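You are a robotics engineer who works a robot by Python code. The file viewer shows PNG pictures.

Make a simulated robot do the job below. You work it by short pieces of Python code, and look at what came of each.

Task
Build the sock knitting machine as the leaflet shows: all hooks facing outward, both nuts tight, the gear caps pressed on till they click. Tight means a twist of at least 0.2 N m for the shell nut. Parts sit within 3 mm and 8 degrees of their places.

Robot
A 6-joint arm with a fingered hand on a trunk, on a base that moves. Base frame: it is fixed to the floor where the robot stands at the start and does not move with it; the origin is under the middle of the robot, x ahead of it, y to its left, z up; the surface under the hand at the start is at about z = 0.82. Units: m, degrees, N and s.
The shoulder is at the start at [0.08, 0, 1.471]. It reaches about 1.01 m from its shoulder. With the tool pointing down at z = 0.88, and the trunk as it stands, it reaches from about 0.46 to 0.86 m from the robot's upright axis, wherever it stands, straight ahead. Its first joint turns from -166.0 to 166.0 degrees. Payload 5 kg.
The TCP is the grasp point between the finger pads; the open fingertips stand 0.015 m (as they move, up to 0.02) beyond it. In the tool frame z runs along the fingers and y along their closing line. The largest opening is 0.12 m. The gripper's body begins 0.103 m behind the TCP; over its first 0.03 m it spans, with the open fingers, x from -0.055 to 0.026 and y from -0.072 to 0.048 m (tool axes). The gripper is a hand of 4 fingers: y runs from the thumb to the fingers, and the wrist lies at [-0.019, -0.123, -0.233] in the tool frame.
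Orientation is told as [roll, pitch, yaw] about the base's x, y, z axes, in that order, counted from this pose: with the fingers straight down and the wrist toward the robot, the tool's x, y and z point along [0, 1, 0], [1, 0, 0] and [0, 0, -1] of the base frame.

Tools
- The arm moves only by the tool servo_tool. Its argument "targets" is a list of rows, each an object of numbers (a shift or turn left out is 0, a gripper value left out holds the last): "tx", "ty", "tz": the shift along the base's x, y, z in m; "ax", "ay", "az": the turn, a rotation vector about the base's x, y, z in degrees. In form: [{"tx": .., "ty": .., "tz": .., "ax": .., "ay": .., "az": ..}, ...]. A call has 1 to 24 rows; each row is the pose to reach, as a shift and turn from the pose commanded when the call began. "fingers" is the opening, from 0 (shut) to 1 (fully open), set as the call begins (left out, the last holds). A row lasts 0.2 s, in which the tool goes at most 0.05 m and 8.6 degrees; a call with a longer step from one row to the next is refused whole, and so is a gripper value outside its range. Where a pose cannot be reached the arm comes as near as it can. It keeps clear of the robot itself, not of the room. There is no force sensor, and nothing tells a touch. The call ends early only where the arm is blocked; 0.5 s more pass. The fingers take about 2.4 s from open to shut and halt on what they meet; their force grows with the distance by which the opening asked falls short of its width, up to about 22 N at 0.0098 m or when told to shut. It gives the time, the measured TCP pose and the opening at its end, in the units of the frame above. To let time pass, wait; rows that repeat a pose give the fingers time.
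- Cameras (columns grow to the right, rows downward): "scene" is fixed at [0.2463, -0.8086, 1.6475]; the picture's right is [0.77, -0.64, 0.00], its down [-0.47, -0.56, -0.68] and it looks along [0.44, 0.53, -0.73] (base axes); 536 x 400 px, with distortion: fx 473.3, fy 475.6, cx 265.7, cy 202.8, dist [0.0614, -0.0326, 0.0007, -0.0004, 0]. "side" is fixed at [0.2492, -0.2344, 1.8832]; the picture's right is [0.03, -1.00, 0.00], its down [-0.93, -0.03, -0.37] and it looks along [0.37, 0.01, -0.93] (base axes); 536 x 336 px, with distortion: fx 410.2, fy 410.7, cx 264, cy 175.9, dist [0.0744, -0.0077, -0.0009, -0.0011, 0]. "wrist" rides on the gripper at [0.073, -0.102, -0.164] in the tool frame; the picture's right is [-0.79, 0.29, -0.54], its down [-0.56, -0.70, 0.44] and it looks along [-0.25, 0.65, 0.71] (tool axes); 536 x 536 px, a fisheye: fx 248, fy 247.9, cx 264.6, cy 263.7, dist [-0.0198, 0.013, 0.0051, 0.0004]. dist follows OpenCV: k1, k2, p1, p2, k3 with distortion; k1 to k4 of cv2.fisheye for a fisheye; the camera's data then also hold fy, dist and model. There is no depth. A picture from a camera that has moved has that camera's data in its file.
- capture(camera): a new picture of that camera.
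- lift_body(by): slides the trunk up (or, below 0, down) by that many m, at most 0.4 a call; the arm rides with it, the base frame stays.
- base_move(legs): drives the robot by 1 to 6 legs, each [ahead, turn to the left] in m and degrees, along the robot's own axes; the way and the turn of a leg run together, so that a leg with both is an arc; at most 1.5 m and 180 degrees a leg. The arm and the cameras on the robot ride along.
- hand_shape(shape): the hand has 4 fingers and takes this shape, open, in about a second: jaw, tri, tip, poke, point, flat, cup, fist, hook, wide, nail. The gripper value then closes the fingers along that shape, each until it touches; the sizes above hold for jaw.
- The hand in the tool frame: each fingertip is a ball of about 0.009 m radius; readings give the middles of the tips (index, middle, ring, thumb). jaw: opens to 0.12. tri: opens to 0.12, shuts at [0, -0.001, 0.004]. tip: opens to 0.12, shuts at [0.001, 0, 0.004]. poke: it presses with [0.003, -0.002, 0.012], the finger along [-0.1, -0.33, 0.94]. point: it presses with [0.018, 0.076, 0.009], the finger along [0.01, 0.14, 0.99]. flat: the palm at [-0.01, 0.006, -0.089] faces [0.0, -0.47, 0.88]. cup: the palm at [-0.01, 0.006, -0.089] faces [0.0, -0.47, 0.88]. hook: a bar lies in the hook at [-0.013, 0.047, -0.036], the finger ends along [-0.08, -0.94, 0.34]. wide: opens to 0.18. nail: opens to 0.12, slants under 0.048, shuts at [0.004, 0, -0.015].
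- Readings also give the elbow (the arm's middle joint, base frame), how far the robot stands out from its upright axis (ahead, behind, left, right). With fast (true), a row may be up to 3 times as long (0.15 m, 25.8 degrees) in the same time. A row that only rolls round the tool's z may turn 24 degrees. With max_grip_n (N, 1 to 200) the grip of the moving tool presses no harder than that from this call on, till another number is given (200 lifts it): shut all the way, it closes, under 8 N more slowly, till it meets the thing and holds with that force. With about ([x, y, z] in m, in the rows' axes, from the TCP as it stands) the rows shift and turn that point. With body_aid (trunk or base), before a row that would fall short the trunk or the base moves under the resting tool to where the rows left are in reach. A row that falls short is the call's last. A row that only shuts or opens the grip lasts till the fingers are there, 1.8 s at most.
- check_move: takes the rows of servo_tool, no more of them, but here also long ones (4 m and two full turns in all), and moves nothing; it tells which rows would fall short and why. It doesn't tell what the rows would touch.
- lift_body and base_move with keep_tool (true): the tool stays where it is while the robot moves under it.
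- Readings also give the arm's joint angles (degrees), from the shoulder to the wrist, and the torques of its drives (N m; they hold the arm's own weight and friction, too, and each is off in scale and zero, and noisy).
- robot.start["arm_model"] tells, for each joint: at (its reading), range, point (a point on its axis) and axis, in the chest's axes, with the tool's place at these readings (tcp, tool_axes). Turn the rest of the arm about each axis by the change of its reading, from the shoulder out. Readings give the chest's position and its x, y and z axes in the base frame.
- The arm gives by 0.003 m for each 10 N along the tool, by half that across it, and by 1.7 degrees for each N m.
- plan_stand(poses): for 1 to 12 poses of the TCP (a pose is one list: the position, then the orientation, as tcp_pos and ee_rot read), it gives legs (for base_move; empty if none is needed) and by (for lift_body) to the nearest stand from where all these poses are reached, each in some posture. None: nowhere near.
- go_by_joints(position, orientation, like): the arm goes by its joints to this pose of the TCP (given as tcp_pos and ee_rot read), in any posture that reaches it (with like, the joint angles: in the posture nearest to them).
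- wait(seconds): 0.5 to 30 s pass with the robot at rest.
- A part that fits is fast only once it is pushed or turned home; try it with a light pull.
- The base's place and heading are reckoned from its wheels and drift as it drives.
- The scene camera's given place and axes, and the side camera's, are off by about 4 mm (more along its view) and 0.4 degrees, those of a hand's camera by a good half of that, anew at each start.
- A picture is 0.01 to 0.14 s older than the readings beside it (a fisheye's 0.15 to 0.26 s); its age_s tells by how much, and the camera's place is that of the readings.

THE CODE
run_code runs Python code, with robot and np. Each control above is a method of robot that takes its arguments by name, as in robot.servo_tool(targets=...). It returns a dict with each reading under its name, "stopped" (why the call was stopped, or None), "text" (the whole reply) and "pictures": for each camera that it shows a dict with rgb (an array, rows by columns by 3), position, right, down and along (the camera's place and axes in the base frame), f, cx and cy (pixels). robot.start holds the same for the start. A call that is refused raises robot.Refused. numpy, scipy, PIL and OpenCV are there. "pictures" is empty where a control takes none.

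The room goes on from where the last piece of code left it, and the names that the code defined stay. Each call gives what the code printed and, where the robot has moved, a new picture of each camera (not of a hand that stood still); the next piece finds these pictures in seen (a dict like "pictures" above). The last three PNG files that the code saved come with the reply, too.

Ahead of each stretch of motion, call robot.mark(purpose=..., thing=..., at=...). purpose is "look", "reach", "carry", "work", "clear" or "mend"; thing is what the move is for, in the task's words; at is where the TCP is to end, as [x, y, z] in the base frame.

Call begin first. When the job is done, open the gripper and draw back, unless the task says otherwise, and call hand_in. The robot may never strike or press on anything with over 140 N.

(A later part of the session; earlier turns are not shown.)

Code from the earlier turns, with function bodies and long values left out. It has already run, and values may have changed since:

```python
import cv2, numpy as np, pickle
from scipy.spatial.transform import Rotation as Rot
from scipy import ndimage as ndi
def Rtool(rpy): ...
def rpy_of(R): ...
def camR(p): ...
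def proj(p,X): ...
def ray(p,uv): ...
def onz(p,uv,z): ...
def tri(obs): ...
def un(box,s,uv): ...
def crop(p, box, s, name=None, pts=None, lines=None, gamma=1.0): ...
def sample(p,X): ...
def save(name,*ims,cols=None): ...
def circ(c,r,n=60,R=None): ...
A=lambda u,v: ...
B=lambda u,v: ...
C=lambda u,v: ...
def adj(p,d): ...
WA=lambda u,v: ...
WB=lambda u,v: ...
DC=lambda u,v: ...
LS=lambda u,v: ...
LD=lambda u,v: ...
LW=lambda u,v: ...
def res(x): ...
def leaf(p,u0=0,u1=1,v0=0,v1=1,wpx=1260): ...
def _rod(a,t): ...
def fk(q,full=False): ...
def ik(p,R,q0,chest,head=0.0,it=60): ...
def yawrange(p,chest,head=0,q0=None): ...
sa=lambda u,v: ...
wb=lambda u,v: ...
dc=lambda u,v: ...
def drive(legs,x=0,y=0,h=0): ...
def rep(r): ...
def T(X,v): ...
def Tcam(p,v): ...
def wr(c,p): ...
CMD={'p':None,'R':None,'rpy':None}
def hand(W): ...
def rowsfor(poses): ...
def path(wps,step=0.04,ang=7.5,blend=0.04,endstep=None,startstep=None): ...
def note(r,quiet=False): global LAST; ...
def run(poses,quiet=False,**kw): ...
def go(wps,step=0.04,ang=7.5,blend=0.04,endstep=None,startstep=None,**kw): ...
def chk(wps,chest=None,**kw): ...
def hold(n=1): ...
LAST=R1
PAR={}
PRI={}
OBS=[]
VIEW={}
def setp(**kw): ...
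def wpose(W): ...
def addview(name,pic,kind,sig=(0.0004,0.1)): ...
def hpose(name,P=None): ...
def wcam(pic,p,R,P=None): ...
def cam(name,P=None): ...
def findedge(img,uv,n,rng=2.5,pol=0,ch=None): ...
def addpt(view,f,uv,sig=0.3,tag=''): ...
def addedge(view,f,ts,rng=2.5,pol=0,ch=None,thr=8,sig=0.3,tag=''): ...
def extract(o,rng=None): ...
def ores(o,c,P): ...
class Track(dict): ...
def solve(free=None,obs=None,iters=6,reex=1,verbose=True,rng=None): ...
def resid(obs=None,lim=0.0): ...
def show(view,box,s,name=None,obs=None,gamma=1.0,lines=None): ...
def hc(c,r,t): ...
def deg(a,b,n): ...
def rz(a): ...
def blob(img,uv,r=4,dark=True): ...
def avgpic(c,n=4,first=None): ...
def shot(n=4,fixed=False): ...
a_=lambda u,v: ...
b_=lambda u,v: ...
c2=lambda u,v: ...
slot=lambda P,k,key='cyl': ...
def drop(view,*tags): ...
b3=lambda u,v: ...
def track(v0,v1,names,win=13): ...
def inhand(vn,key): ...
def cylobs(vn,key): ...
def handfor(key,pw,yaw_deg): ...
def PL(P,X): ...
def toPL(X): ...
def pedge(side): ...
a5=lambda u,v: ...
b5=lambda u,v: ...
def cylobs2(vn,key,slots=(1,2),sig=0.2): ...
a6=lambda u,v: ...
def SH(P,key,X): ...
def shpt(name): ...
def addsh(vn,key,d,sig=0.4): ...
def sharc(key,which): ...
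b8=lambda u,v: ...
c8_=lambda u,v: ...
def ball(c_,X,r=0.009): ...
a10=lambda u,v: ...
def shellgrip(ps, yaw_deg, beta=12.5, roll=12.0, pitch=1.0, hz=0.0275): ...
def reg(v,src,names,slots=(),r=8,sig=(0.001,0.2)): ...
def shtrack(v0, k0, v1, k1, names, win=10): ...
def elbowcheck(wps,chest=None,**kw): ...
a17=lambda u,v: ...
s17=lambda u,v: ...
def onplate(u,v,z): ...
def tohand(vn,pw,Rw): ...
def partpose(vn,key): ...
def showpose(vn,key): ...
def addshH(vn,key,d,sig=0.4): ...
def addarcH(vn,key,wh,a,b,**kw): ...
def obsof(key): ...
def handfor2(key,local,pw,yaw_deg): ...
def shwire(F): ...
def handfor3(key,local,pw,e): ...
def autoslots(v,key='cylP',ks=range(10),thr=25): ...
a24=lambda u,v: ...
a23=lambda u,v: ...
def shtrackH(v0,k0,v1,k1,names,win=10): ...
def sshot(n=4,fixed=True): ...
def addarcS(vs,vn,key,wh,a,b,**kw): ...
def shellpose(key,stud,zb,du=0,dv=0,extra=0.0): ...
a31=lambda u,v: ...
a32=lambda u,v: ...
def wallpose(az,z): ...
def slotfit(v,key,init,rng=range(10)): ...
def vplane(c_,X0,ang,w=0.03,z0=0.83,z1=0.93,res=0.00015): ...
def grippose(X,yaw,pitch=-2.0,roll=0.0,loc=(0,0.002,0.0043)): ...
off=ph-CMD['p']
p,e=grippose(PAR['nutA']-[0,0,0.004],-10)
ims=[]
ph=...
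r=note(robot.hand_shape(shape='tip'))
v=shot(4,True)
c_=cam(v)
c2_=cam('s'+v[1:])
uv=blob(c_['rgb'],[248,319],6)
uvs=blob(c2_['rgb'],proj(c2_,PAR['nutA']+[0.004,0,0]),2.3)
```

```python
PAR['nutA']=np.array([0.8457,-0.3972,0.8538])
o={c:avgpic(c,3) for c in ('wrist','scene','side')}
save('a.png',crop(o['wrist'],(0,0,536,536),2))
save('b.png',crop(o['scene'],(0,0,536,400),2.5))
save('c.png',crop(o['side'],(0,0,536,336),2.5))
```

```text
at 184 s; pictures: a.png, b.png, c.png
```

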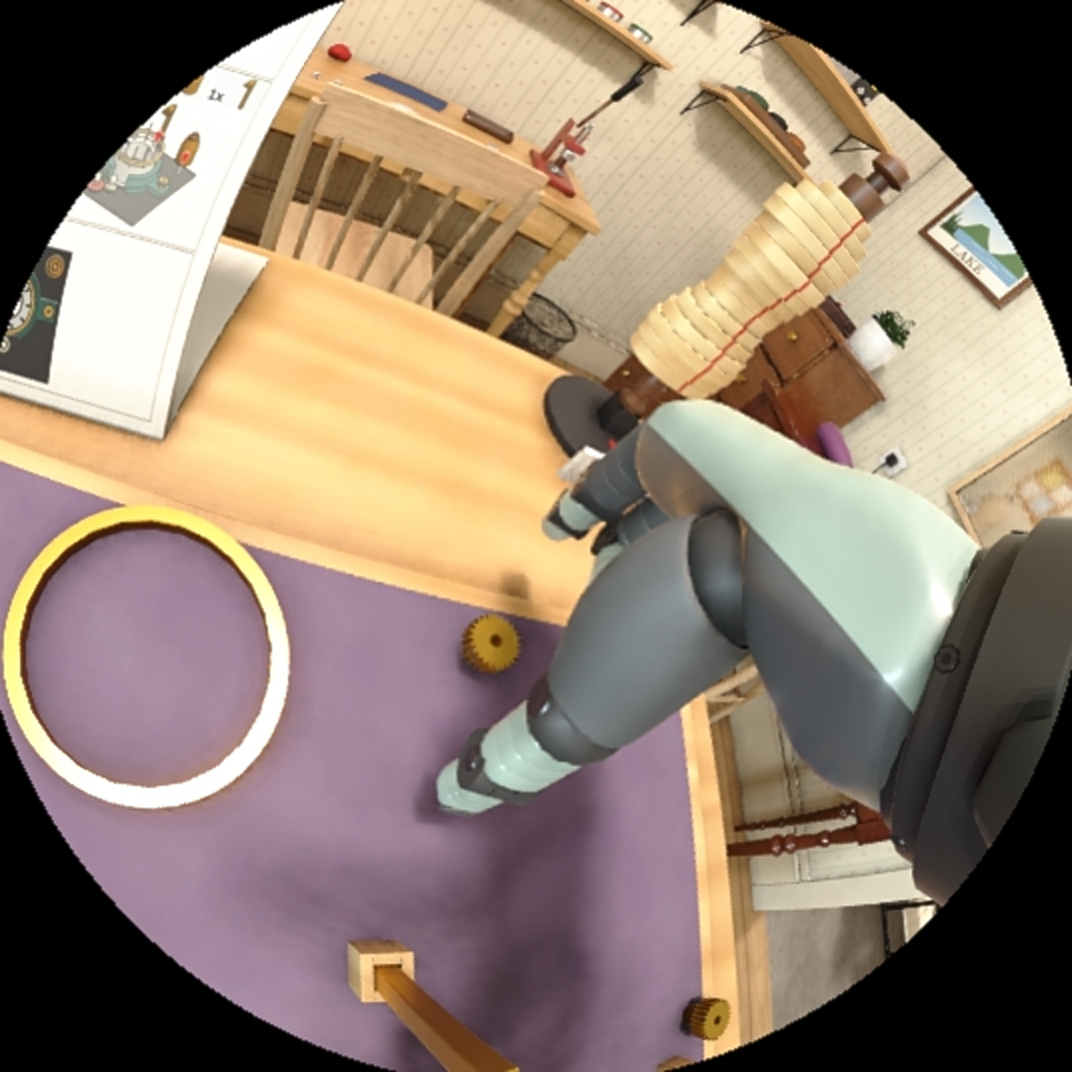

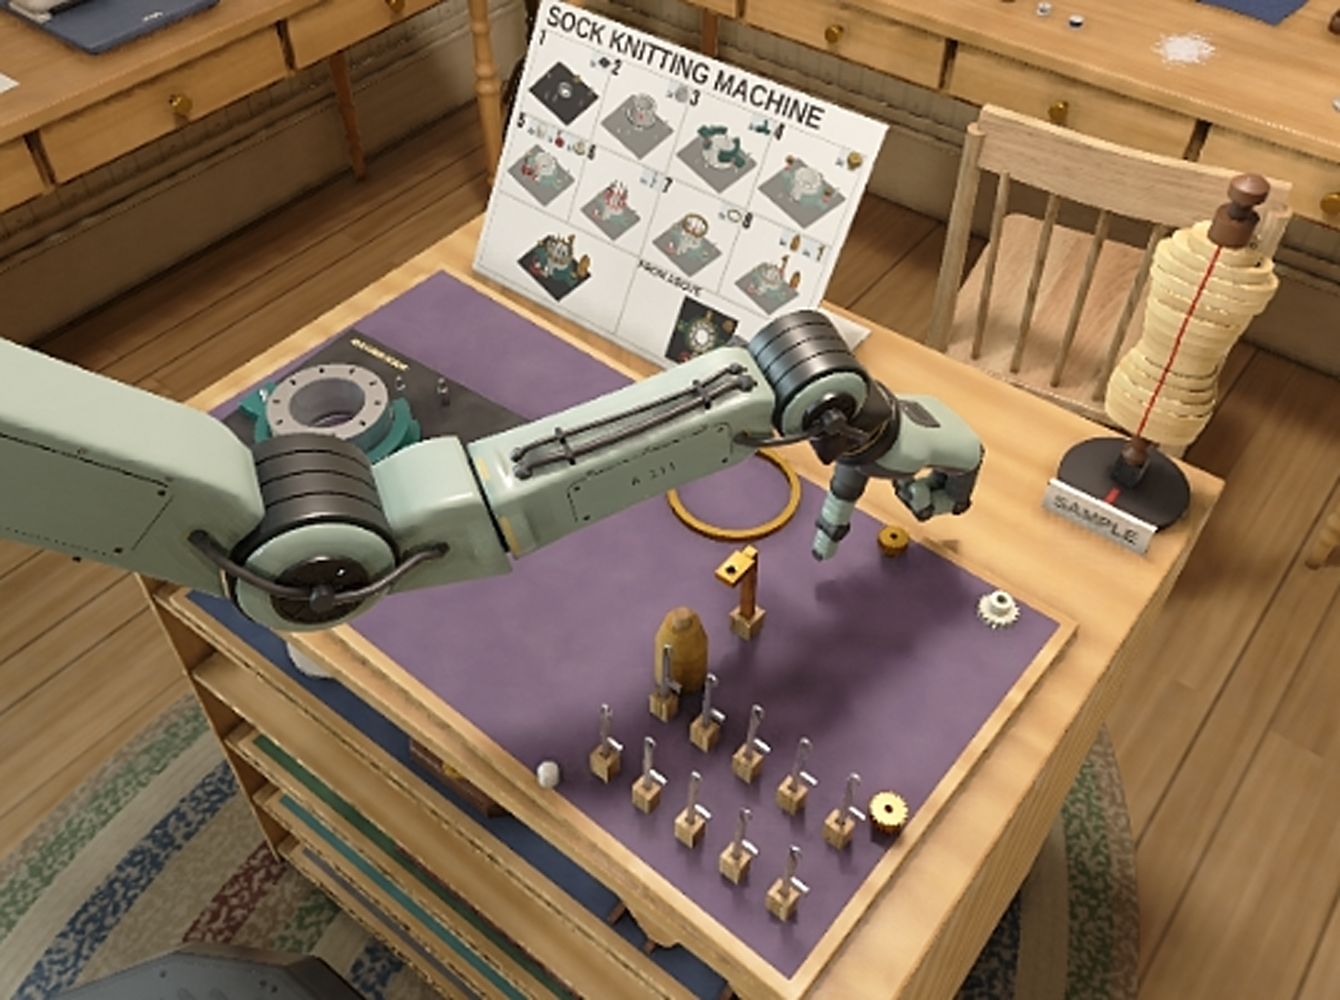

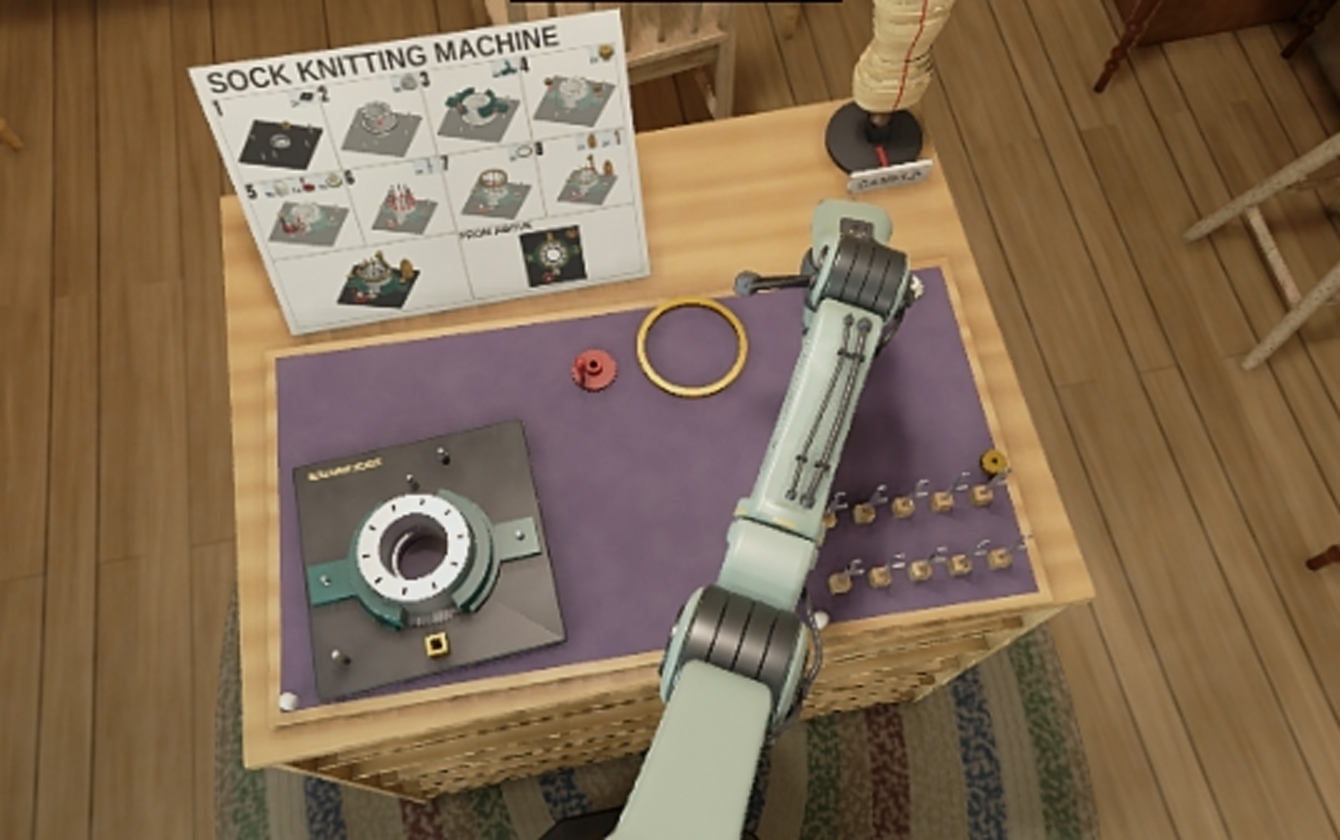

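```python
robot.mark(purpose='reach',thing='first nut',at=[0.8457,-0.3972,0.854])
G=grippose([0.8457,-0.3972,0.8498],-10,loc=(0.001,-0.001,0.004))
print(G)
wps=[(G[0]+[0,0,0.014],G[1]),G]
chk(wps)
go(wps,step=0.005,blend=0.008,endstep=0.003,startstep=0.003,fingers=0.36)
print(LAST['fingertips'])
v=sshot()
c_=cam(v); p,R=hpose(v)
L=[ball(c_,p+R@np.array(t)) for t in np.array(LAST['fingertips'])[[0,3]]]+[proj(c_,circ(PAR['nutA'],0.0135))]
save('a.png',crop(c_,(210,260,320,370),8,lines=L))
s_=cam('s'+v[1:]); uv=proj(s_,PAR['nutA']).astype(int)
save('b.png',crop(s_,(uv[0]-40,uv[1]-45,uv[0]+40,uv[1]+25),10))
```

```text
(array([ 0.8464, -0.3983,  0.8538]), array([  0.,  -2., -10.]))
rows 3 max ik err 0.0 qmin [ 31.  39.   0.  54.   6. -60. -10.] qmax [ 31.  40.   0.  59.   6. -56. -10.] max dq 3.2
t 185.6 stop None tcp [0.8445, -0.3996, 0.8535] [0.3, -2.0, -10.3] err mm [-1.9 -1.3 -0.3] w 0.0435 q [31.2, 39.7, 0.0, 54.3, 6.4, -55.5, -10.0] tq [0.26, 30.19, -0.03, 11.39, 0.3, 1.19, 0.03] chest z 1.3844
  TEXT: ["joints allow a turn about the tool's z of: [70.0, -40.0]"]
[[0.0011, 0.0271, 0.0045], [-0.0117, -0.0052, -0.0564], [-0.0333, -0.0086, -0.0654], [0.0003, -0.0305, 0.0026]]
w42 hand-tcp mm [ 1.4 -0.7  0.7] rot [  0.14  -1.82 -10.14] [  0.2  -2.  -10.3]
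at 186 s; pictures: scene, wrist, side, a.png, b.png
```

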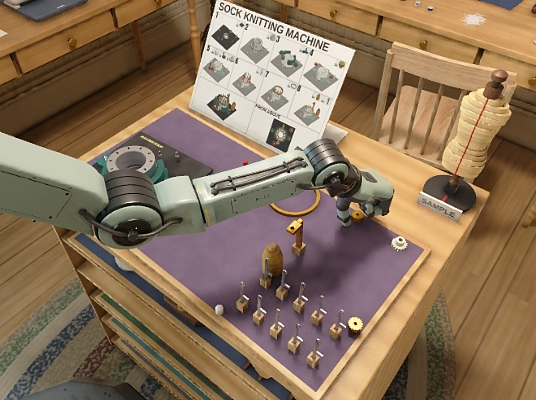

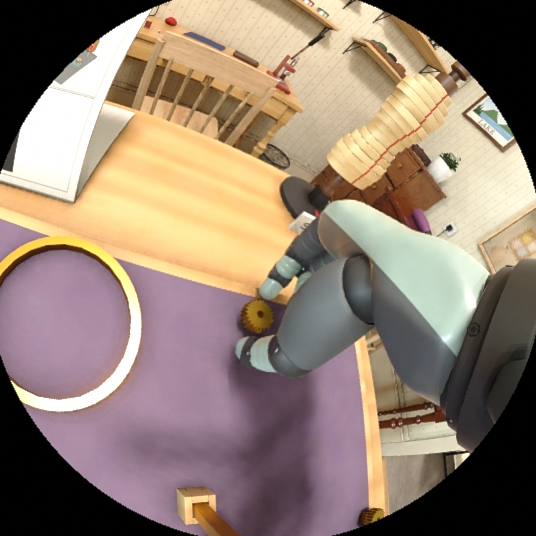

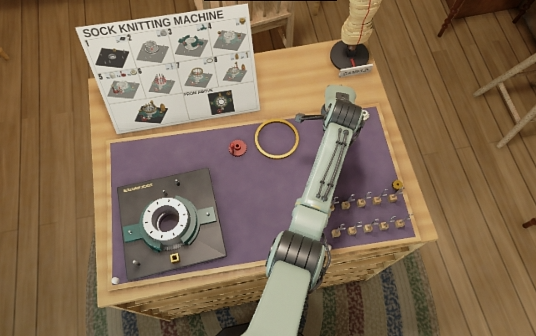

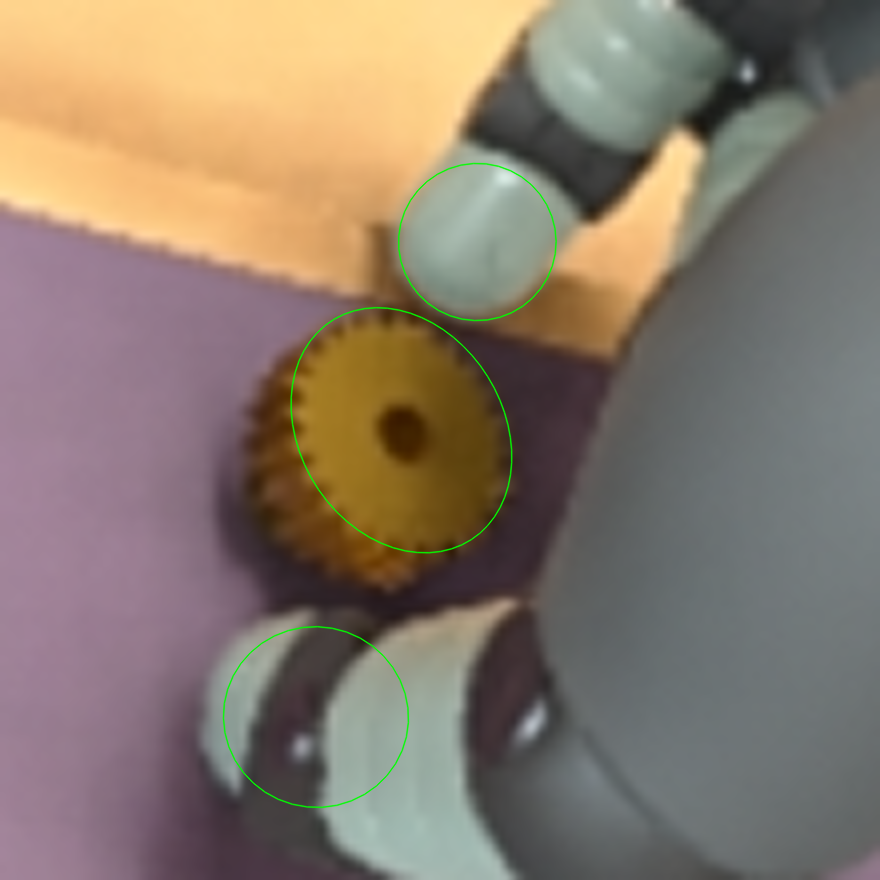

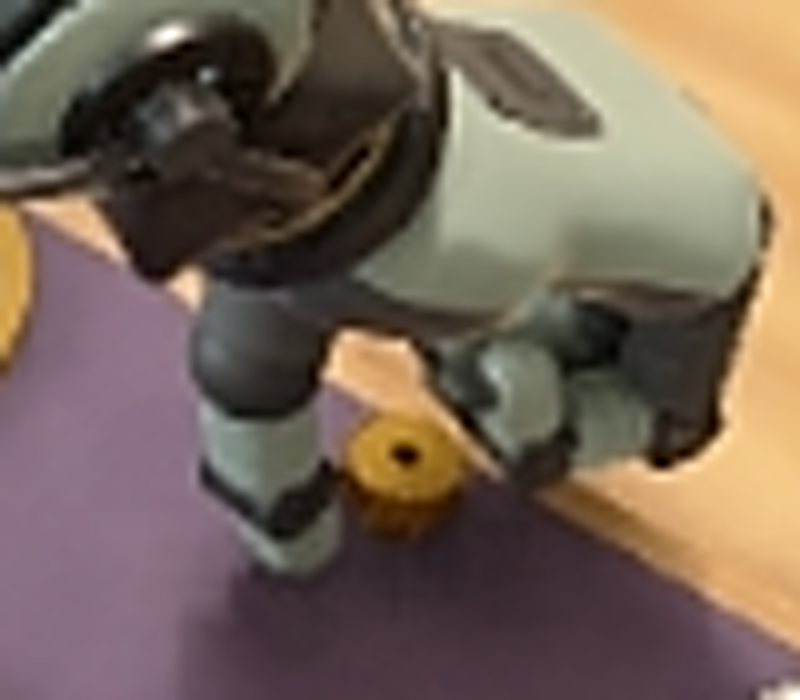

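```python
def tipsw(v=None):
    p,R=hpose(v) if v else (np.array(LAST['tcp_pos']),Rtool(LAST['ee_rot']))
    return p+np.array(LAST['fingertips'])@R.T
uv=blob(c_['rgb'],proj(c_,PAR['nutA']),5); X=onz(c_,uv,0.8538); print(X, R.T@(X-p)); print(tipsw(v))
print(LAST['text'])
```

```text
[ 0.8452 -0.3978  0.8538] [ 0.002   0.0001 -0.0001]
[[ 0.8744 -0.4051  0.8499]
 [ 0.8381 -0.4105  0.9098]
 [ 0.8281 -0.4301  0.9171]
 [ 0.8137 -0.3945  0.8496]]
time_s: 186.1
tcp_pos: [0.8445, -0.3996, 0.8536]
ee_rot: [0.2, -2.0, -10.3]
grip_width: 0.0439
shape: tip
fingertips: [[0.0, 0.0299, 0.0048], [-0.0116, -0.0028, -0.0562], [-0.0326, -0.0089, -0.0638], [-0.0004, -0.0316, 0.0031]]
joint angles: [31.2, 39.7, 0.0, 54.4, 6.4, -55.5, -10.0]
joint torques: [0.23, 30.22, -0.23, 11.18, 0.35, 1.14, 0.04]
elbow: [0.3885, -0.2883, 1.0966]
trunk travel left (down, up): [-0.665, 0.175]
robot x, y, heading: [0.0364, -0.2107, 12.5]
stands out: [0.808, 0.296, 0.338, 0.427]
chest position: [0.0362, -0.2122, 1.3844]
chest axes: [[0.9754, 0.2204, -0.0001], [-0.2204, 0.9754, 0.0001], [0.0001, -0.0001, 1.0]]
at 186 s; pictures: none, as the robot has not moved
```

```python
run([(CMD['p']+R@np.array([0.0017,0.0005,0.001]),CMD['rpy'].copy())])
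run(hold(4),fingers=0.0,max_grip_n=14)
print(LAST['fingertips'])
robot.mark(purpose='carry',thing='first nut',at=[0.5479,-0.0758,0.89])
go([(CMD['p']+[-0.002,0.001,0.03],CMD['rpy'])],step=0.012,endstep=0.008)
v=sshot(); print(LAST['fingertips'],LAST['grip_width'])
c_=cam(v); p,R=hpose(v)
L=[ball(c_,t) for t in tipsw(v)[[0,3]]]+[proj(c_,circ(p+R@np.array([0.0005,-0.0005,-0.001]),0.0135))]
save('a.png',crop(c_,(210,260,320,370),8,lines=L))
s_=cam('s'+v[1:]); uv=proj(s_,p).astype(int)
save('b.png',crop(s_,(uv[0]-40,uv[1]-35,uv[0]+40,uv[1]+35),10))
```

```text
t 186.5 stop None tcp [0.8464, -0.3963, 0.852] [0.1, -2.0, -10.2] err mm [-0.8  0.5 -0.9] w 0.0443 q [31.0, 39.7, 0.0, 54.2, 6.3, -55.3, -9.8] tq [0.02, 31.22, -0.19, 11.16, 0.29, 1.23, 0.07] chest z 1.3844
  TEXT: ["joints allow a turn about the tool's z of: [70.0, -40.0]"]
t 188.9 stop None tcp [0.8464, -0.3964, 0.852] [0.1, -2.0, -10.3] err mm [-0.8  0.4 -0.9] w 0.0232 q [31.0, 39.7, 0.0, 54.2, 6.3, -55.3, -9.8] tq [0.2, 31.38, -0.4, 11.17, 0.38, 1.21, 0.05] chest z 1.3844
  TEXT: ["joints allow a turn about the tool's z of: [70.0, -40.0]"]
[[0.0018, 0.019, 0.0044], [-0.0113, -0.0034, -0.0693], [-0.033, -0.0076, -0.0751], [0.0002, -0.0204, 0.0024]]
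t 190.1 stop None tcp [0.844, -0.3954, 0.8829] [0.1, -2.0, -10.3] err mm [-1.2  0.4  0. ] w 0.0232 q [31.0, 39.2, 0.0, 60.0, 5.9, -60.6, -9.1] tq [1.46, 31.49, -0.2, 11.56, 0.39, 1.3, 0.0] chest z 1.3844
  TEXT: ["joints allow a turn about the tool's z of: [70.0, -40.0]"]
w43 hand-tcp mm [-0.9 -1.2  0.1] rot [  0.11  -1.87 -10.29] [  0.1  -2.  -10.3]
[[0.0018, 0.019, 0.0044], [-0.011, -0.003, -0.0686], [-0.0334, -0.0049, -0.0777], [0.0002, -0.0204, 0.0024]] 0.0232
at 191 s; pictures: scene, wrist, side, a.png, b.png
```

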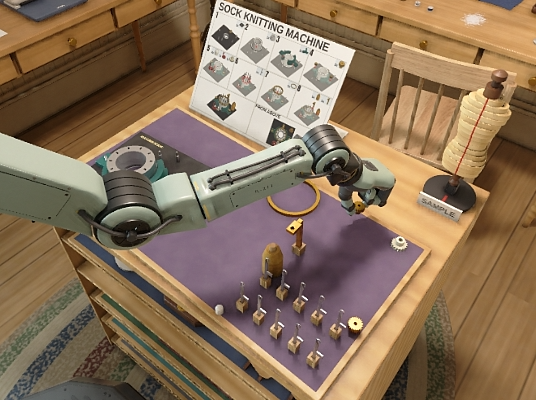

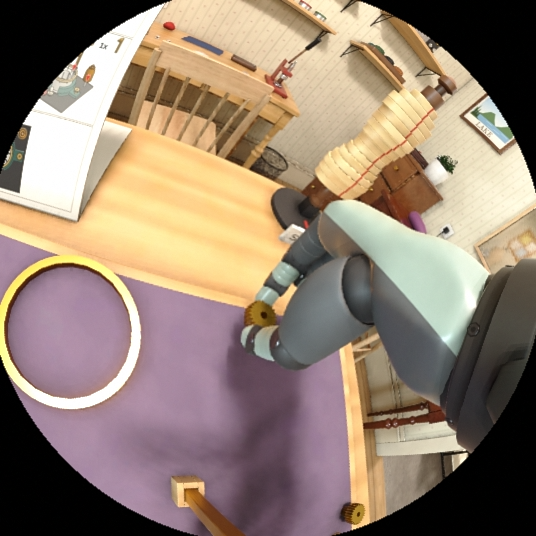

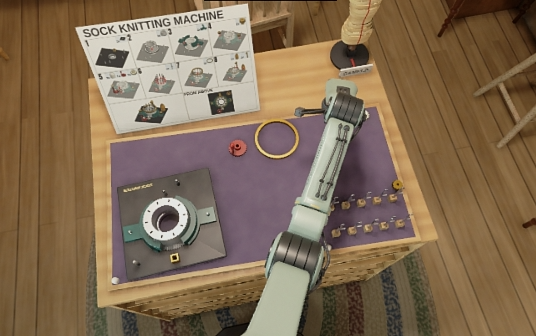

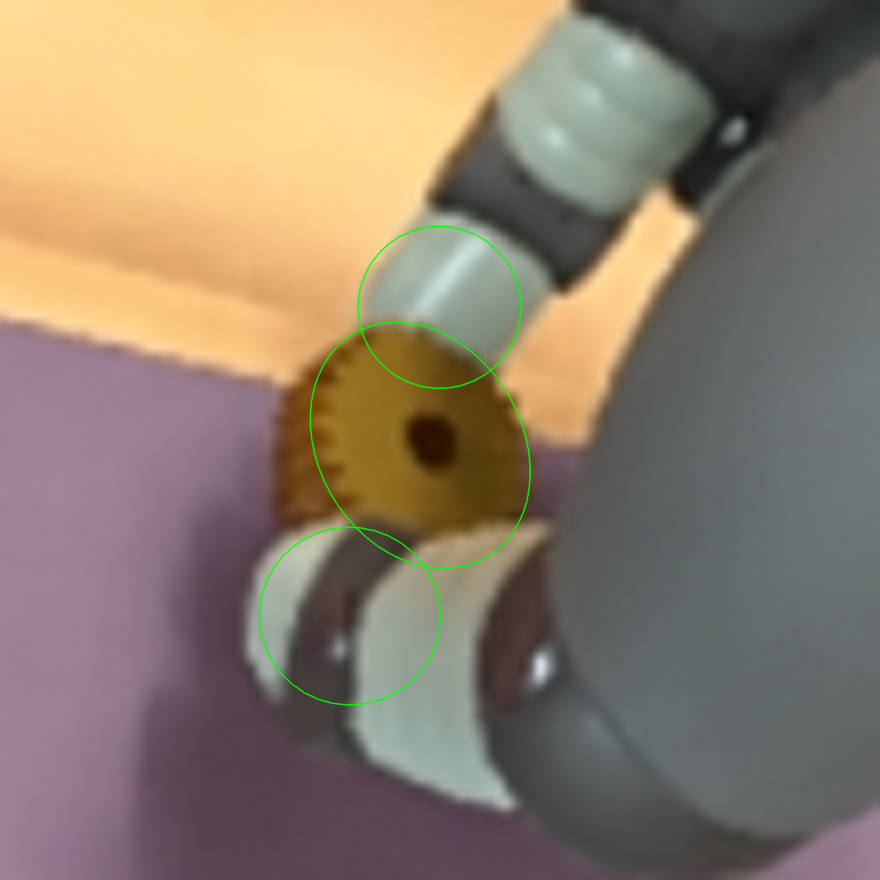

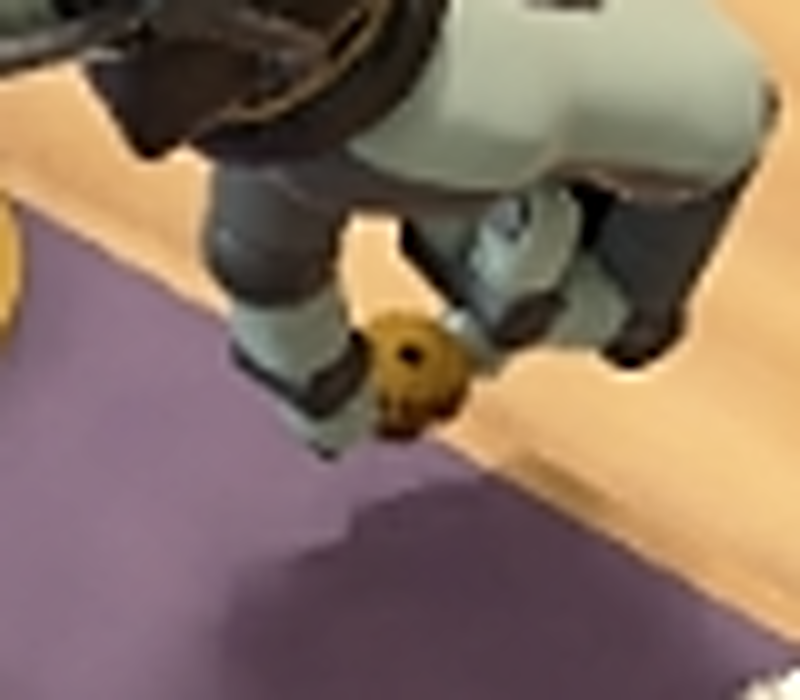

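```python
uvw=blob(c_['rgb'],un((210,260,320,370),8,(430,442)),5); uvs=blob(s_['rgb'],un((uv[0]-40,uv[1]-35),10,(410,353)),2.5)
X,r_=tri([(c_,uvw),(s_,uvs)]); print(X,r_,R.T@(X-p))
for z in (-0.003,-0.002,-0.001,0):
    d=R.T@ray(c_,uvw); o_=R.T@(c_['position']-p); print(z,o_+d*(z-o_[2])/d[2])
ch=np.array(LAST['chest position'])
for cz in (1.3844,1.45,1.5,1.555):
    print(cz,[yawrange(np.r_[PAR[k][:2],0.88],np.r_[ch[:2],cz],12.6) for k in ('studR','studL')])
save('a.png',crop(c_,(238,295,288,345),18,gamma=0.6),crop(cam('w42'),(235,295,285,345),18,gamma=0.6))
```

```text
[ 0.844  -0.3966  0.8845] [-0.  0.  0. -0.] [-0.0005  0.0001 -0.0015]
-0.003 [ 0.0001 -0.0008 -0.003 ]
-0.002 [-0.0003 -0.0002 -0.002 ]
-0.001 [-0.0008  0.0004 -0.001 ]
0 [-0.0012  0.001   0.    ]
1.3844 [[(15, -60), (15, 95)], [(35, -45), (35, 125)]]
1.45 [[(15, -80), (15, 115)], [(35, -60), (35, 150)]]
1.5 [[(15, -95), (15, 135)], [(35, -80), (35, 190)]]
1.555 [[(15, -150), (15, 185)], [(35, -125), (35, 185)]]
at 191 s; pictures: a.png
```

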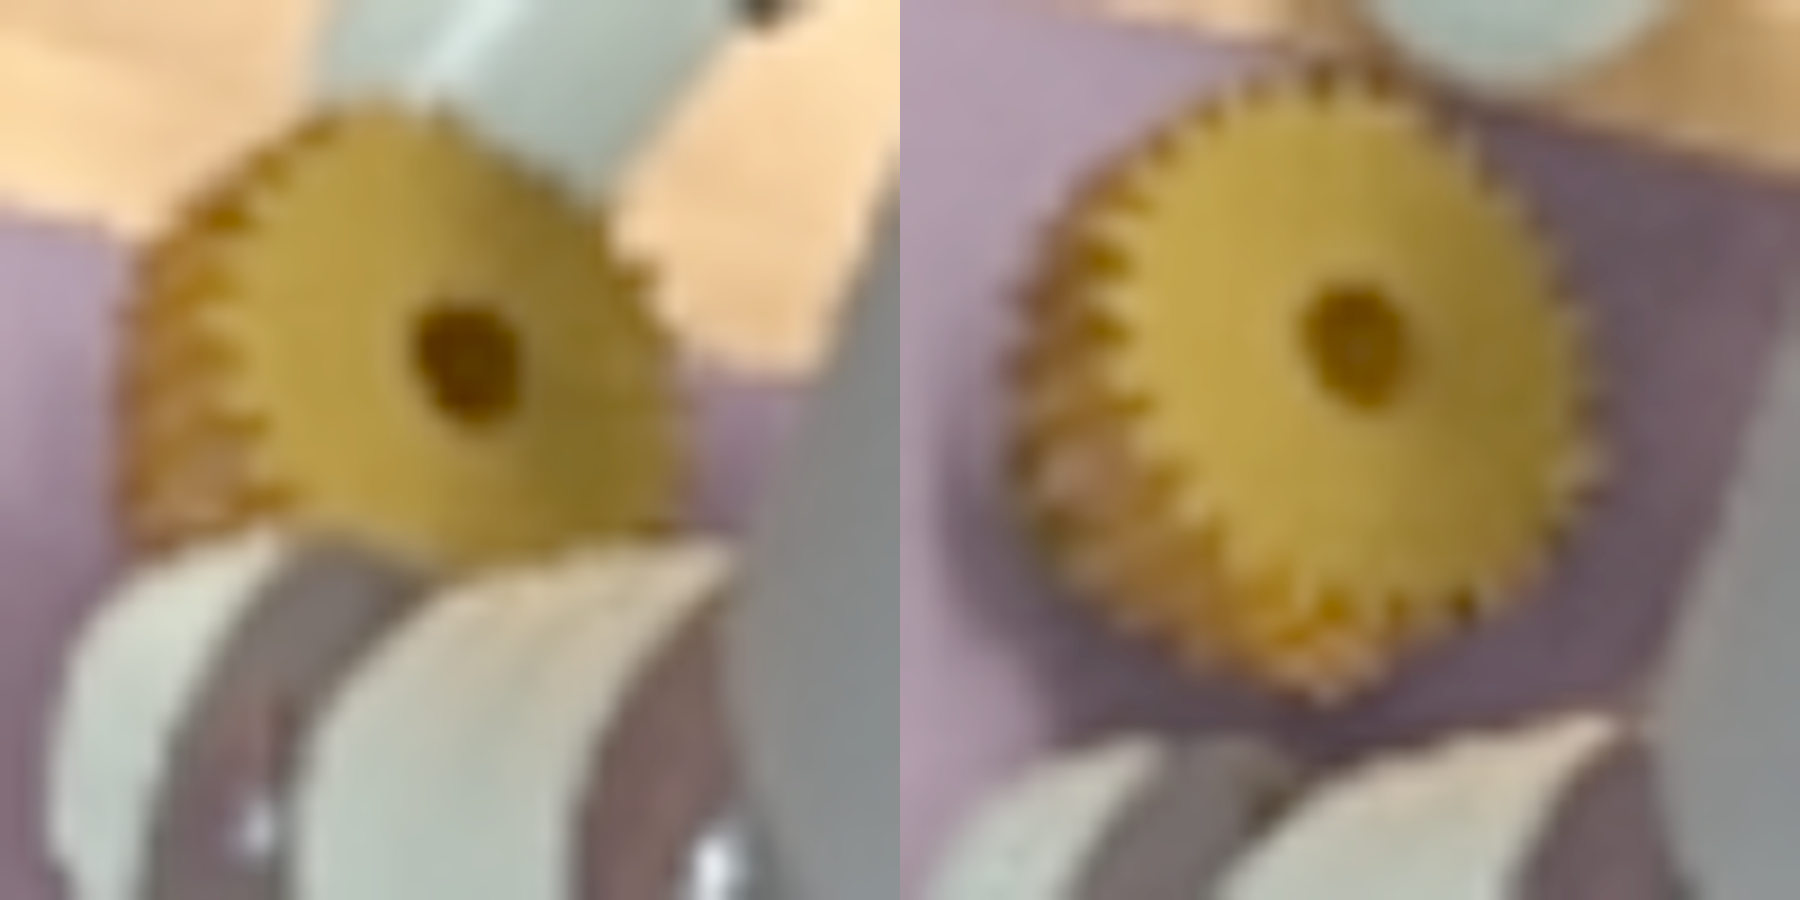

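```python
c0=cam('w42'); X0=np.array([0.8452,-0.3978,0.8538])
def cylwire(c_,X,Rw,r,h,n=60):
    return [proj(c_,circ(X,r,n,Rw)),proj(c_,circ(X-Rw[:,2]*h,r,n,Rw))]
ims=[crop(c0,(235,295,285,345),12,gamma=0.6,lines=cylwire(c0,X0,np.eye(3),0.0132,0.011))]
Xn=p+R@np.array([-0.0005,0.0001,-0.0015])
for a in (0,8,16):
    Rw=Rot.from_rotvec(R[:,1]*np.radians(a)).as_matrix()
    print(a,R.T@Rw[:,2])
    ims.append(crop(c_,(238,295,288,345),12,gamma=0.6,lines=cylwire(c_,Xn,Rw,0.0132,0.011)))
save('a.png',*ims,cols=2)
s0=cam('s42'); u0=proj(s0,X0).astype(int); u1=proj(s_,Xn).astype(int)
b0=(u0[0]-14,u0[1]-12,u0[0]+14,u0[1]+16); b1=(u1[0]-14,u1[1]-12,u1[0]+14,u1[1]+16)
ims=[crop(s0,b0,20,gamma=0.6,lines=cylwire(s0,X0,np.eye(3),0.0132,0.011))]
for a in (0,8,16):
    Rw=Rot.from_rotvec(R[:,1]*np.radians(a)).as_matrix()
    ims.append(crop(s_,b1,20,gamma=0.6,lines=cylwire(s_,Xn,Rw,0.0132,0.011)))
save('b.png',*ims,cols=2)
```

```text
0 [ 0.0018  0.0338 -0.9994]
8 [-0.1373  0.0338 -0.99  ]
16 [-0.2737  0.0338 -0.9612]
at 191 s; pictures: a.png, b.png
```

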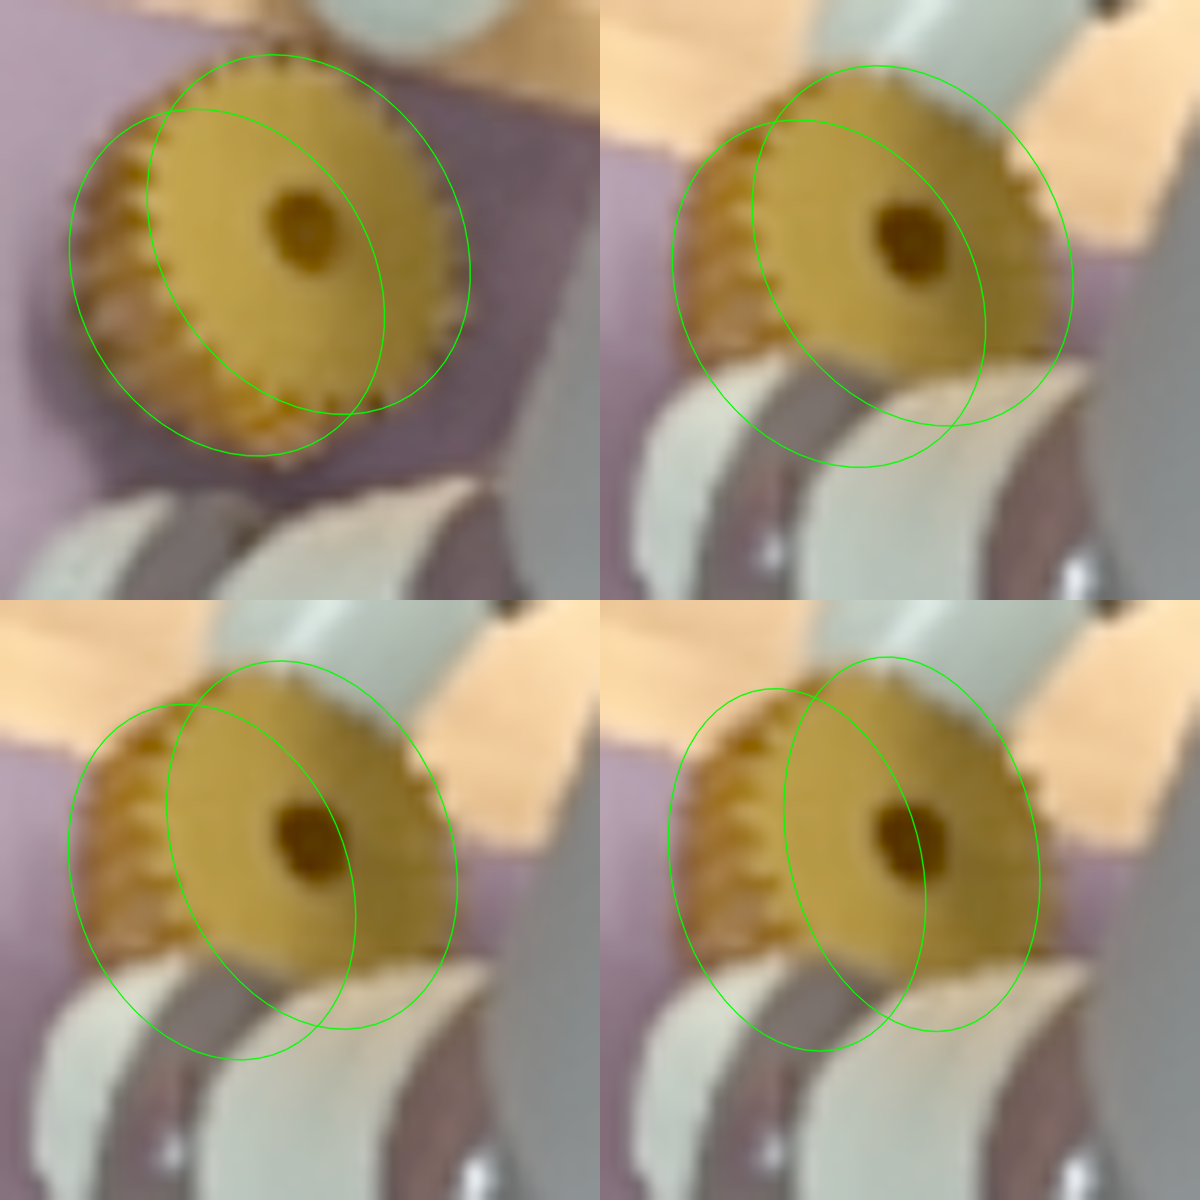

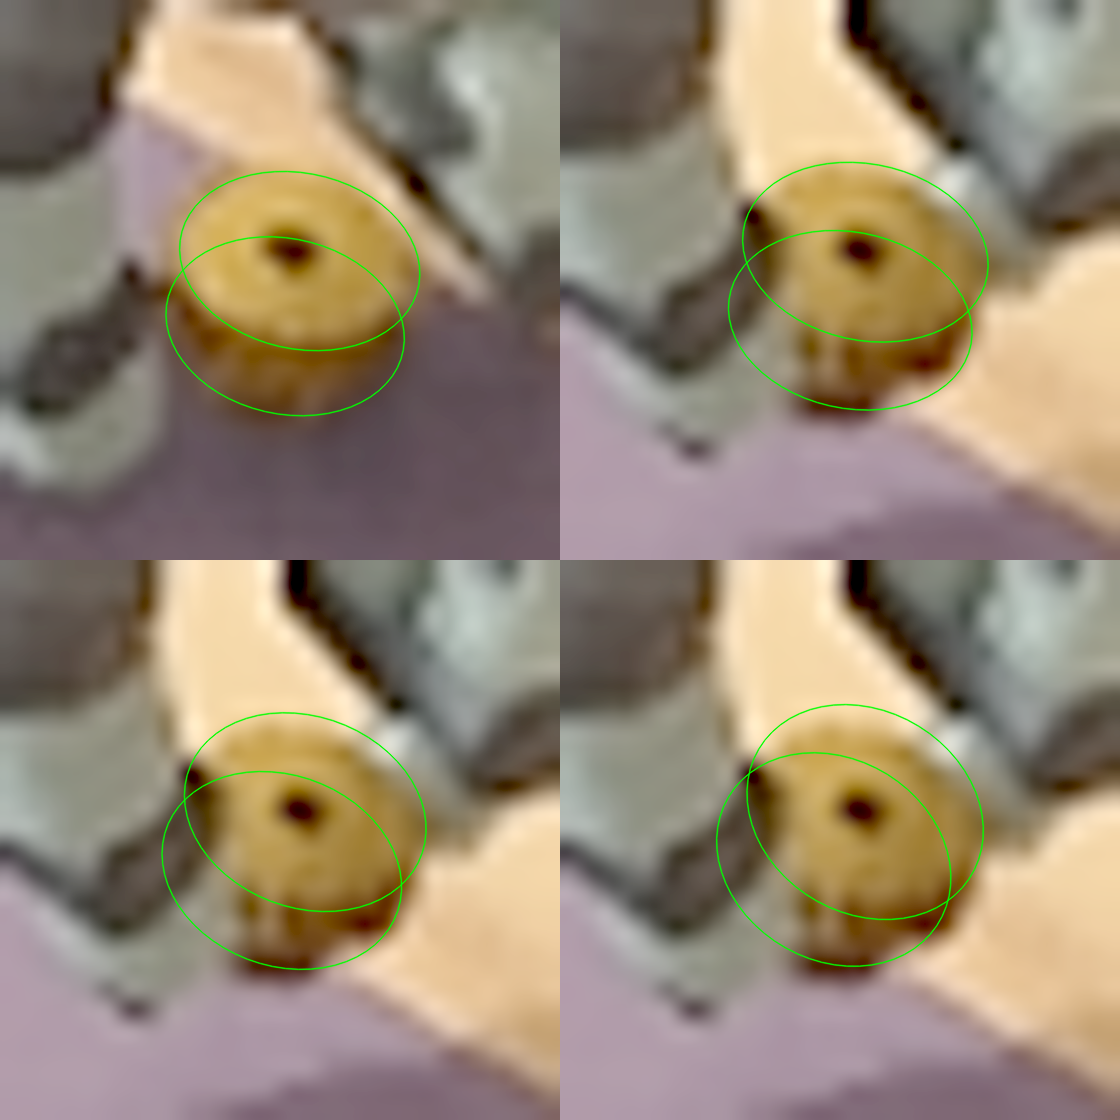

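```python
from scipy.optimize import least_squares
def samp(c_,X):
    uv=proj(c_,X); im=c_['rgb'].astype(np.float32)
    return np.stack([ndi.map_coordinates(im[...,k],[uv[...,1],uv[...,0]],order=3,mode='nearest') for k in range(3)],-1)
def unwrapnut(c_,X,Rw,a0,r=0.0125,n=720):
    a=a0+np.linspace(-np.pi,np.pi,n); s=np.arange(-0.013,0.014,0.00015); A_,S_=np.meshgrid(a,s)
    rr=np.where(S_<0,r+S_,r); zz=np.where(S_<0,0,-S_)
    return np.stack([rr*np.cos(A_),rr*np.sin(A_),zz],-1)@Rw.T+X
ims=[]
ims.append(sample(c0,unwrapnut(c0,X0,np.eye(3),np.radians(80),n=1200)))
for a in (0,4,8,12):
    Rw=Rot.from_rotvec(R[:,1]*np.radians(a)).as_matrix()
    ims.append(sample(c_,unwrapnut(c_,Xn,Rw,np.radians(80),n=1200)))
save('a.png',*[(255*(i/255.)**0.6).astype(np.uint8) for i in ims],cols=1)
```

```text
at 191 s; pictures: a.png
```

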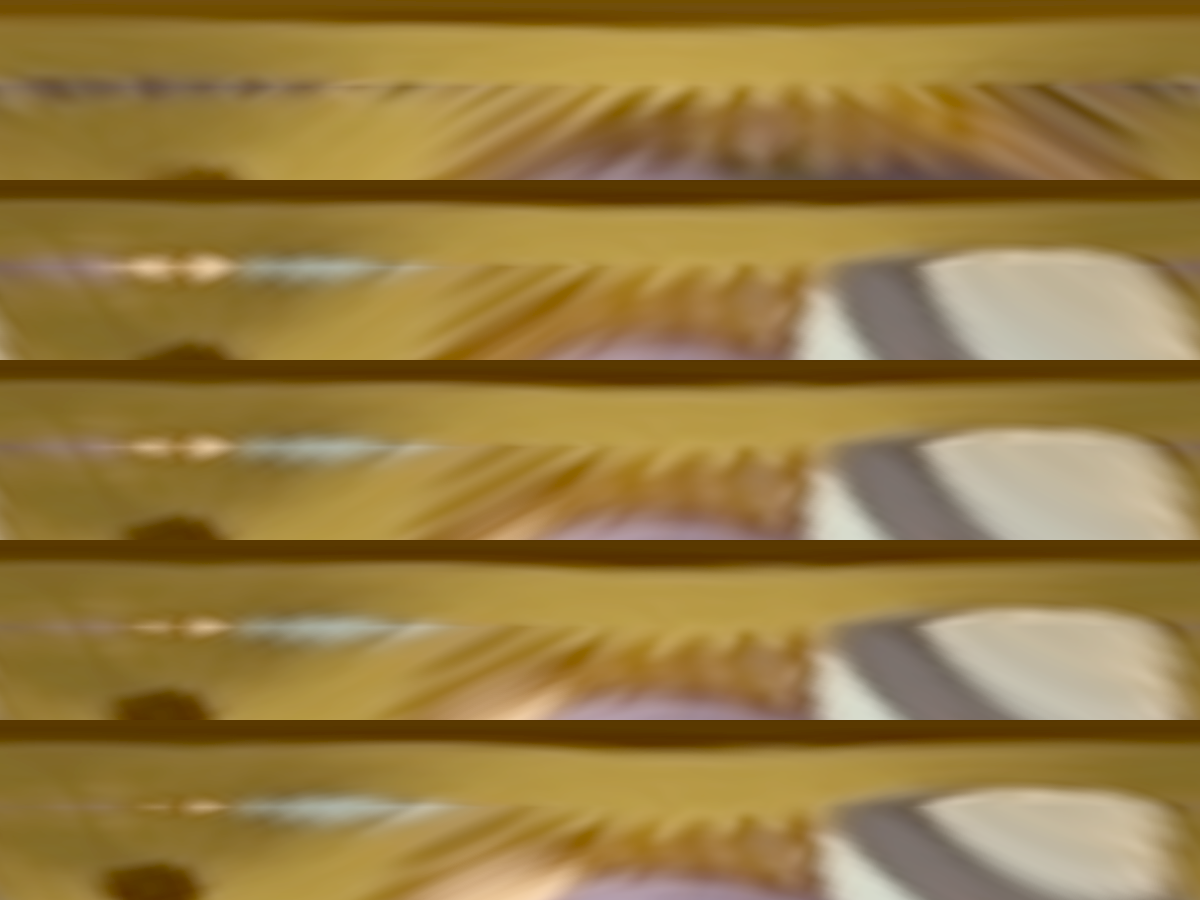

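```python
NL=np.array([0.0003,0.0,0.0175])   # nut's bottom hole in the tool frame
NT=np.array([-0.0005,0.0001,-0.0015])
ax=(NL-NT)/np.linalg.norm(NL-NT); print(ax)
NL=NT+0.019*np.array([0.03,-0.03,1.0]); print(NL)
def nutpose(stud,zb,yaw,roll=0.0,pitch=-2.0,loc=None):
    return grippose([stud[0],stud[1],zb],yaw,pitch,roll,NL if loc is None else loc)
for r_ in (-1.5,0,1.5): print(r_,Rtool([r_,-2,58])@np.array([0.03,-0.03,1.0]))
A1=nutpose(PAR['studR'],0.8686+0.009,58,roll=-1.0)
wps=[(CMD['p']+[-0.03,0.03,0.06],[0,-2,0]),(A1[0]+[0.02,-0.03,0.05],[-1,-2,52]),A1]
print(chk(wps)); elbowcheck(wps)
```

```text
[ 0.0421 -0.0053  0.9991]
[ 0.0001 -0.0005  0.0175]
-1.5 [-0.0006  0.0062 -1.0009]
0 [-0.0228  0.0201 -1.0004]
1.5 [-0.045   0.0339 -0.9993]
rows 14 max ik err 0.0 qmin [  13.    4.    0.   64.    8. -101.  -48.] qmax [ 31.  38.   0. 120.  32. -64. -12.] max dq 8.5
True
elbow closest [ 0.3224 -0.2556  1.0378] beyond edge -0.096
at 191 s; pictures: none, as the robot has not moved
```

```python
A1=nutpose(PAR['studR'],0.8686+0.009,58,roll=-1.5)
wps=[(CMD['p']+[-0.03,0.03,0.06],[0,-2,0]),(A1[0]+[0.02,-0.03,0.05],[-1,-2,52]),A1]
robot.mark(purpose='carry',thing='first nut',at=A1[0].round(4).tolist())
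go(wps,endstep=0.006)
v=sshot(); c_=cam(v); p,R=hpose(v); print(LAST['fingertips'])
n=autoslots(v,'cylU'); print('slots',n)
def studwire(c_,S): return [proj(c_,circ(S,0.003,20)),proj(c_,circ(np.r_[S[:2],0.8557],0.003,20))]
L=studwire(c_,PAR['studR'])+[proj(c_,circ(p+R@NT,0.0025,20)),proj(c_,circ(p+R@NL,0.0085,30))]
save('a.png',crop(c_,(200,260,320,380),8,lines=L,gamma=0.7))
ims=[]
for k in 'sd':
    s_=cam(k+v[1:]); uv=proj(s_,PAR['studR']).astype(int)
    ims.append(crop(s_,(uv[0]-30,uv[1]-35,uv[0]+30,uv[1]+25),12,lines=studwire(s_,PAR['studR'])+[proj(s_,circ(p+R@NT,0.0025,20)),proj(s_,circ(p+R@NL,0.0085,30))],gamma=0.7))
save('b.png',*ims)
```

```text
t 194.0 stop None tcp [0.5468, -0.0767, 0.8942] [-1.5, -1.9, 57.7] err mm [-0.7 -1.  -0.9] w 0.0234 q [12.6, 3.5, 0.0, 117.6, 31.4, -95.7, -47.6] tq [0.86, 13.76, -0.03, 9.9, 0.95, 0.85, 0.05] chest z 1.3844
  TEXT: ["joints allow a turn about the tool's z of: [120.0, -40.0]"]
w44 hand-tcp mm [-0.1 -0.4  0.3] rot [-1.38 -1.83 57.64] [-1.4 -1.9 57.7]
[[0.0011, 0.019, 0.0041], [-0.011, -0.003, -0.0686], [-0.0334, -0.0049, -0.0777], [0.0013, -0.0199, 0.0035]]
slots 9
at 195 s; pictures: scene, wrist, side, a.png, b.png
```

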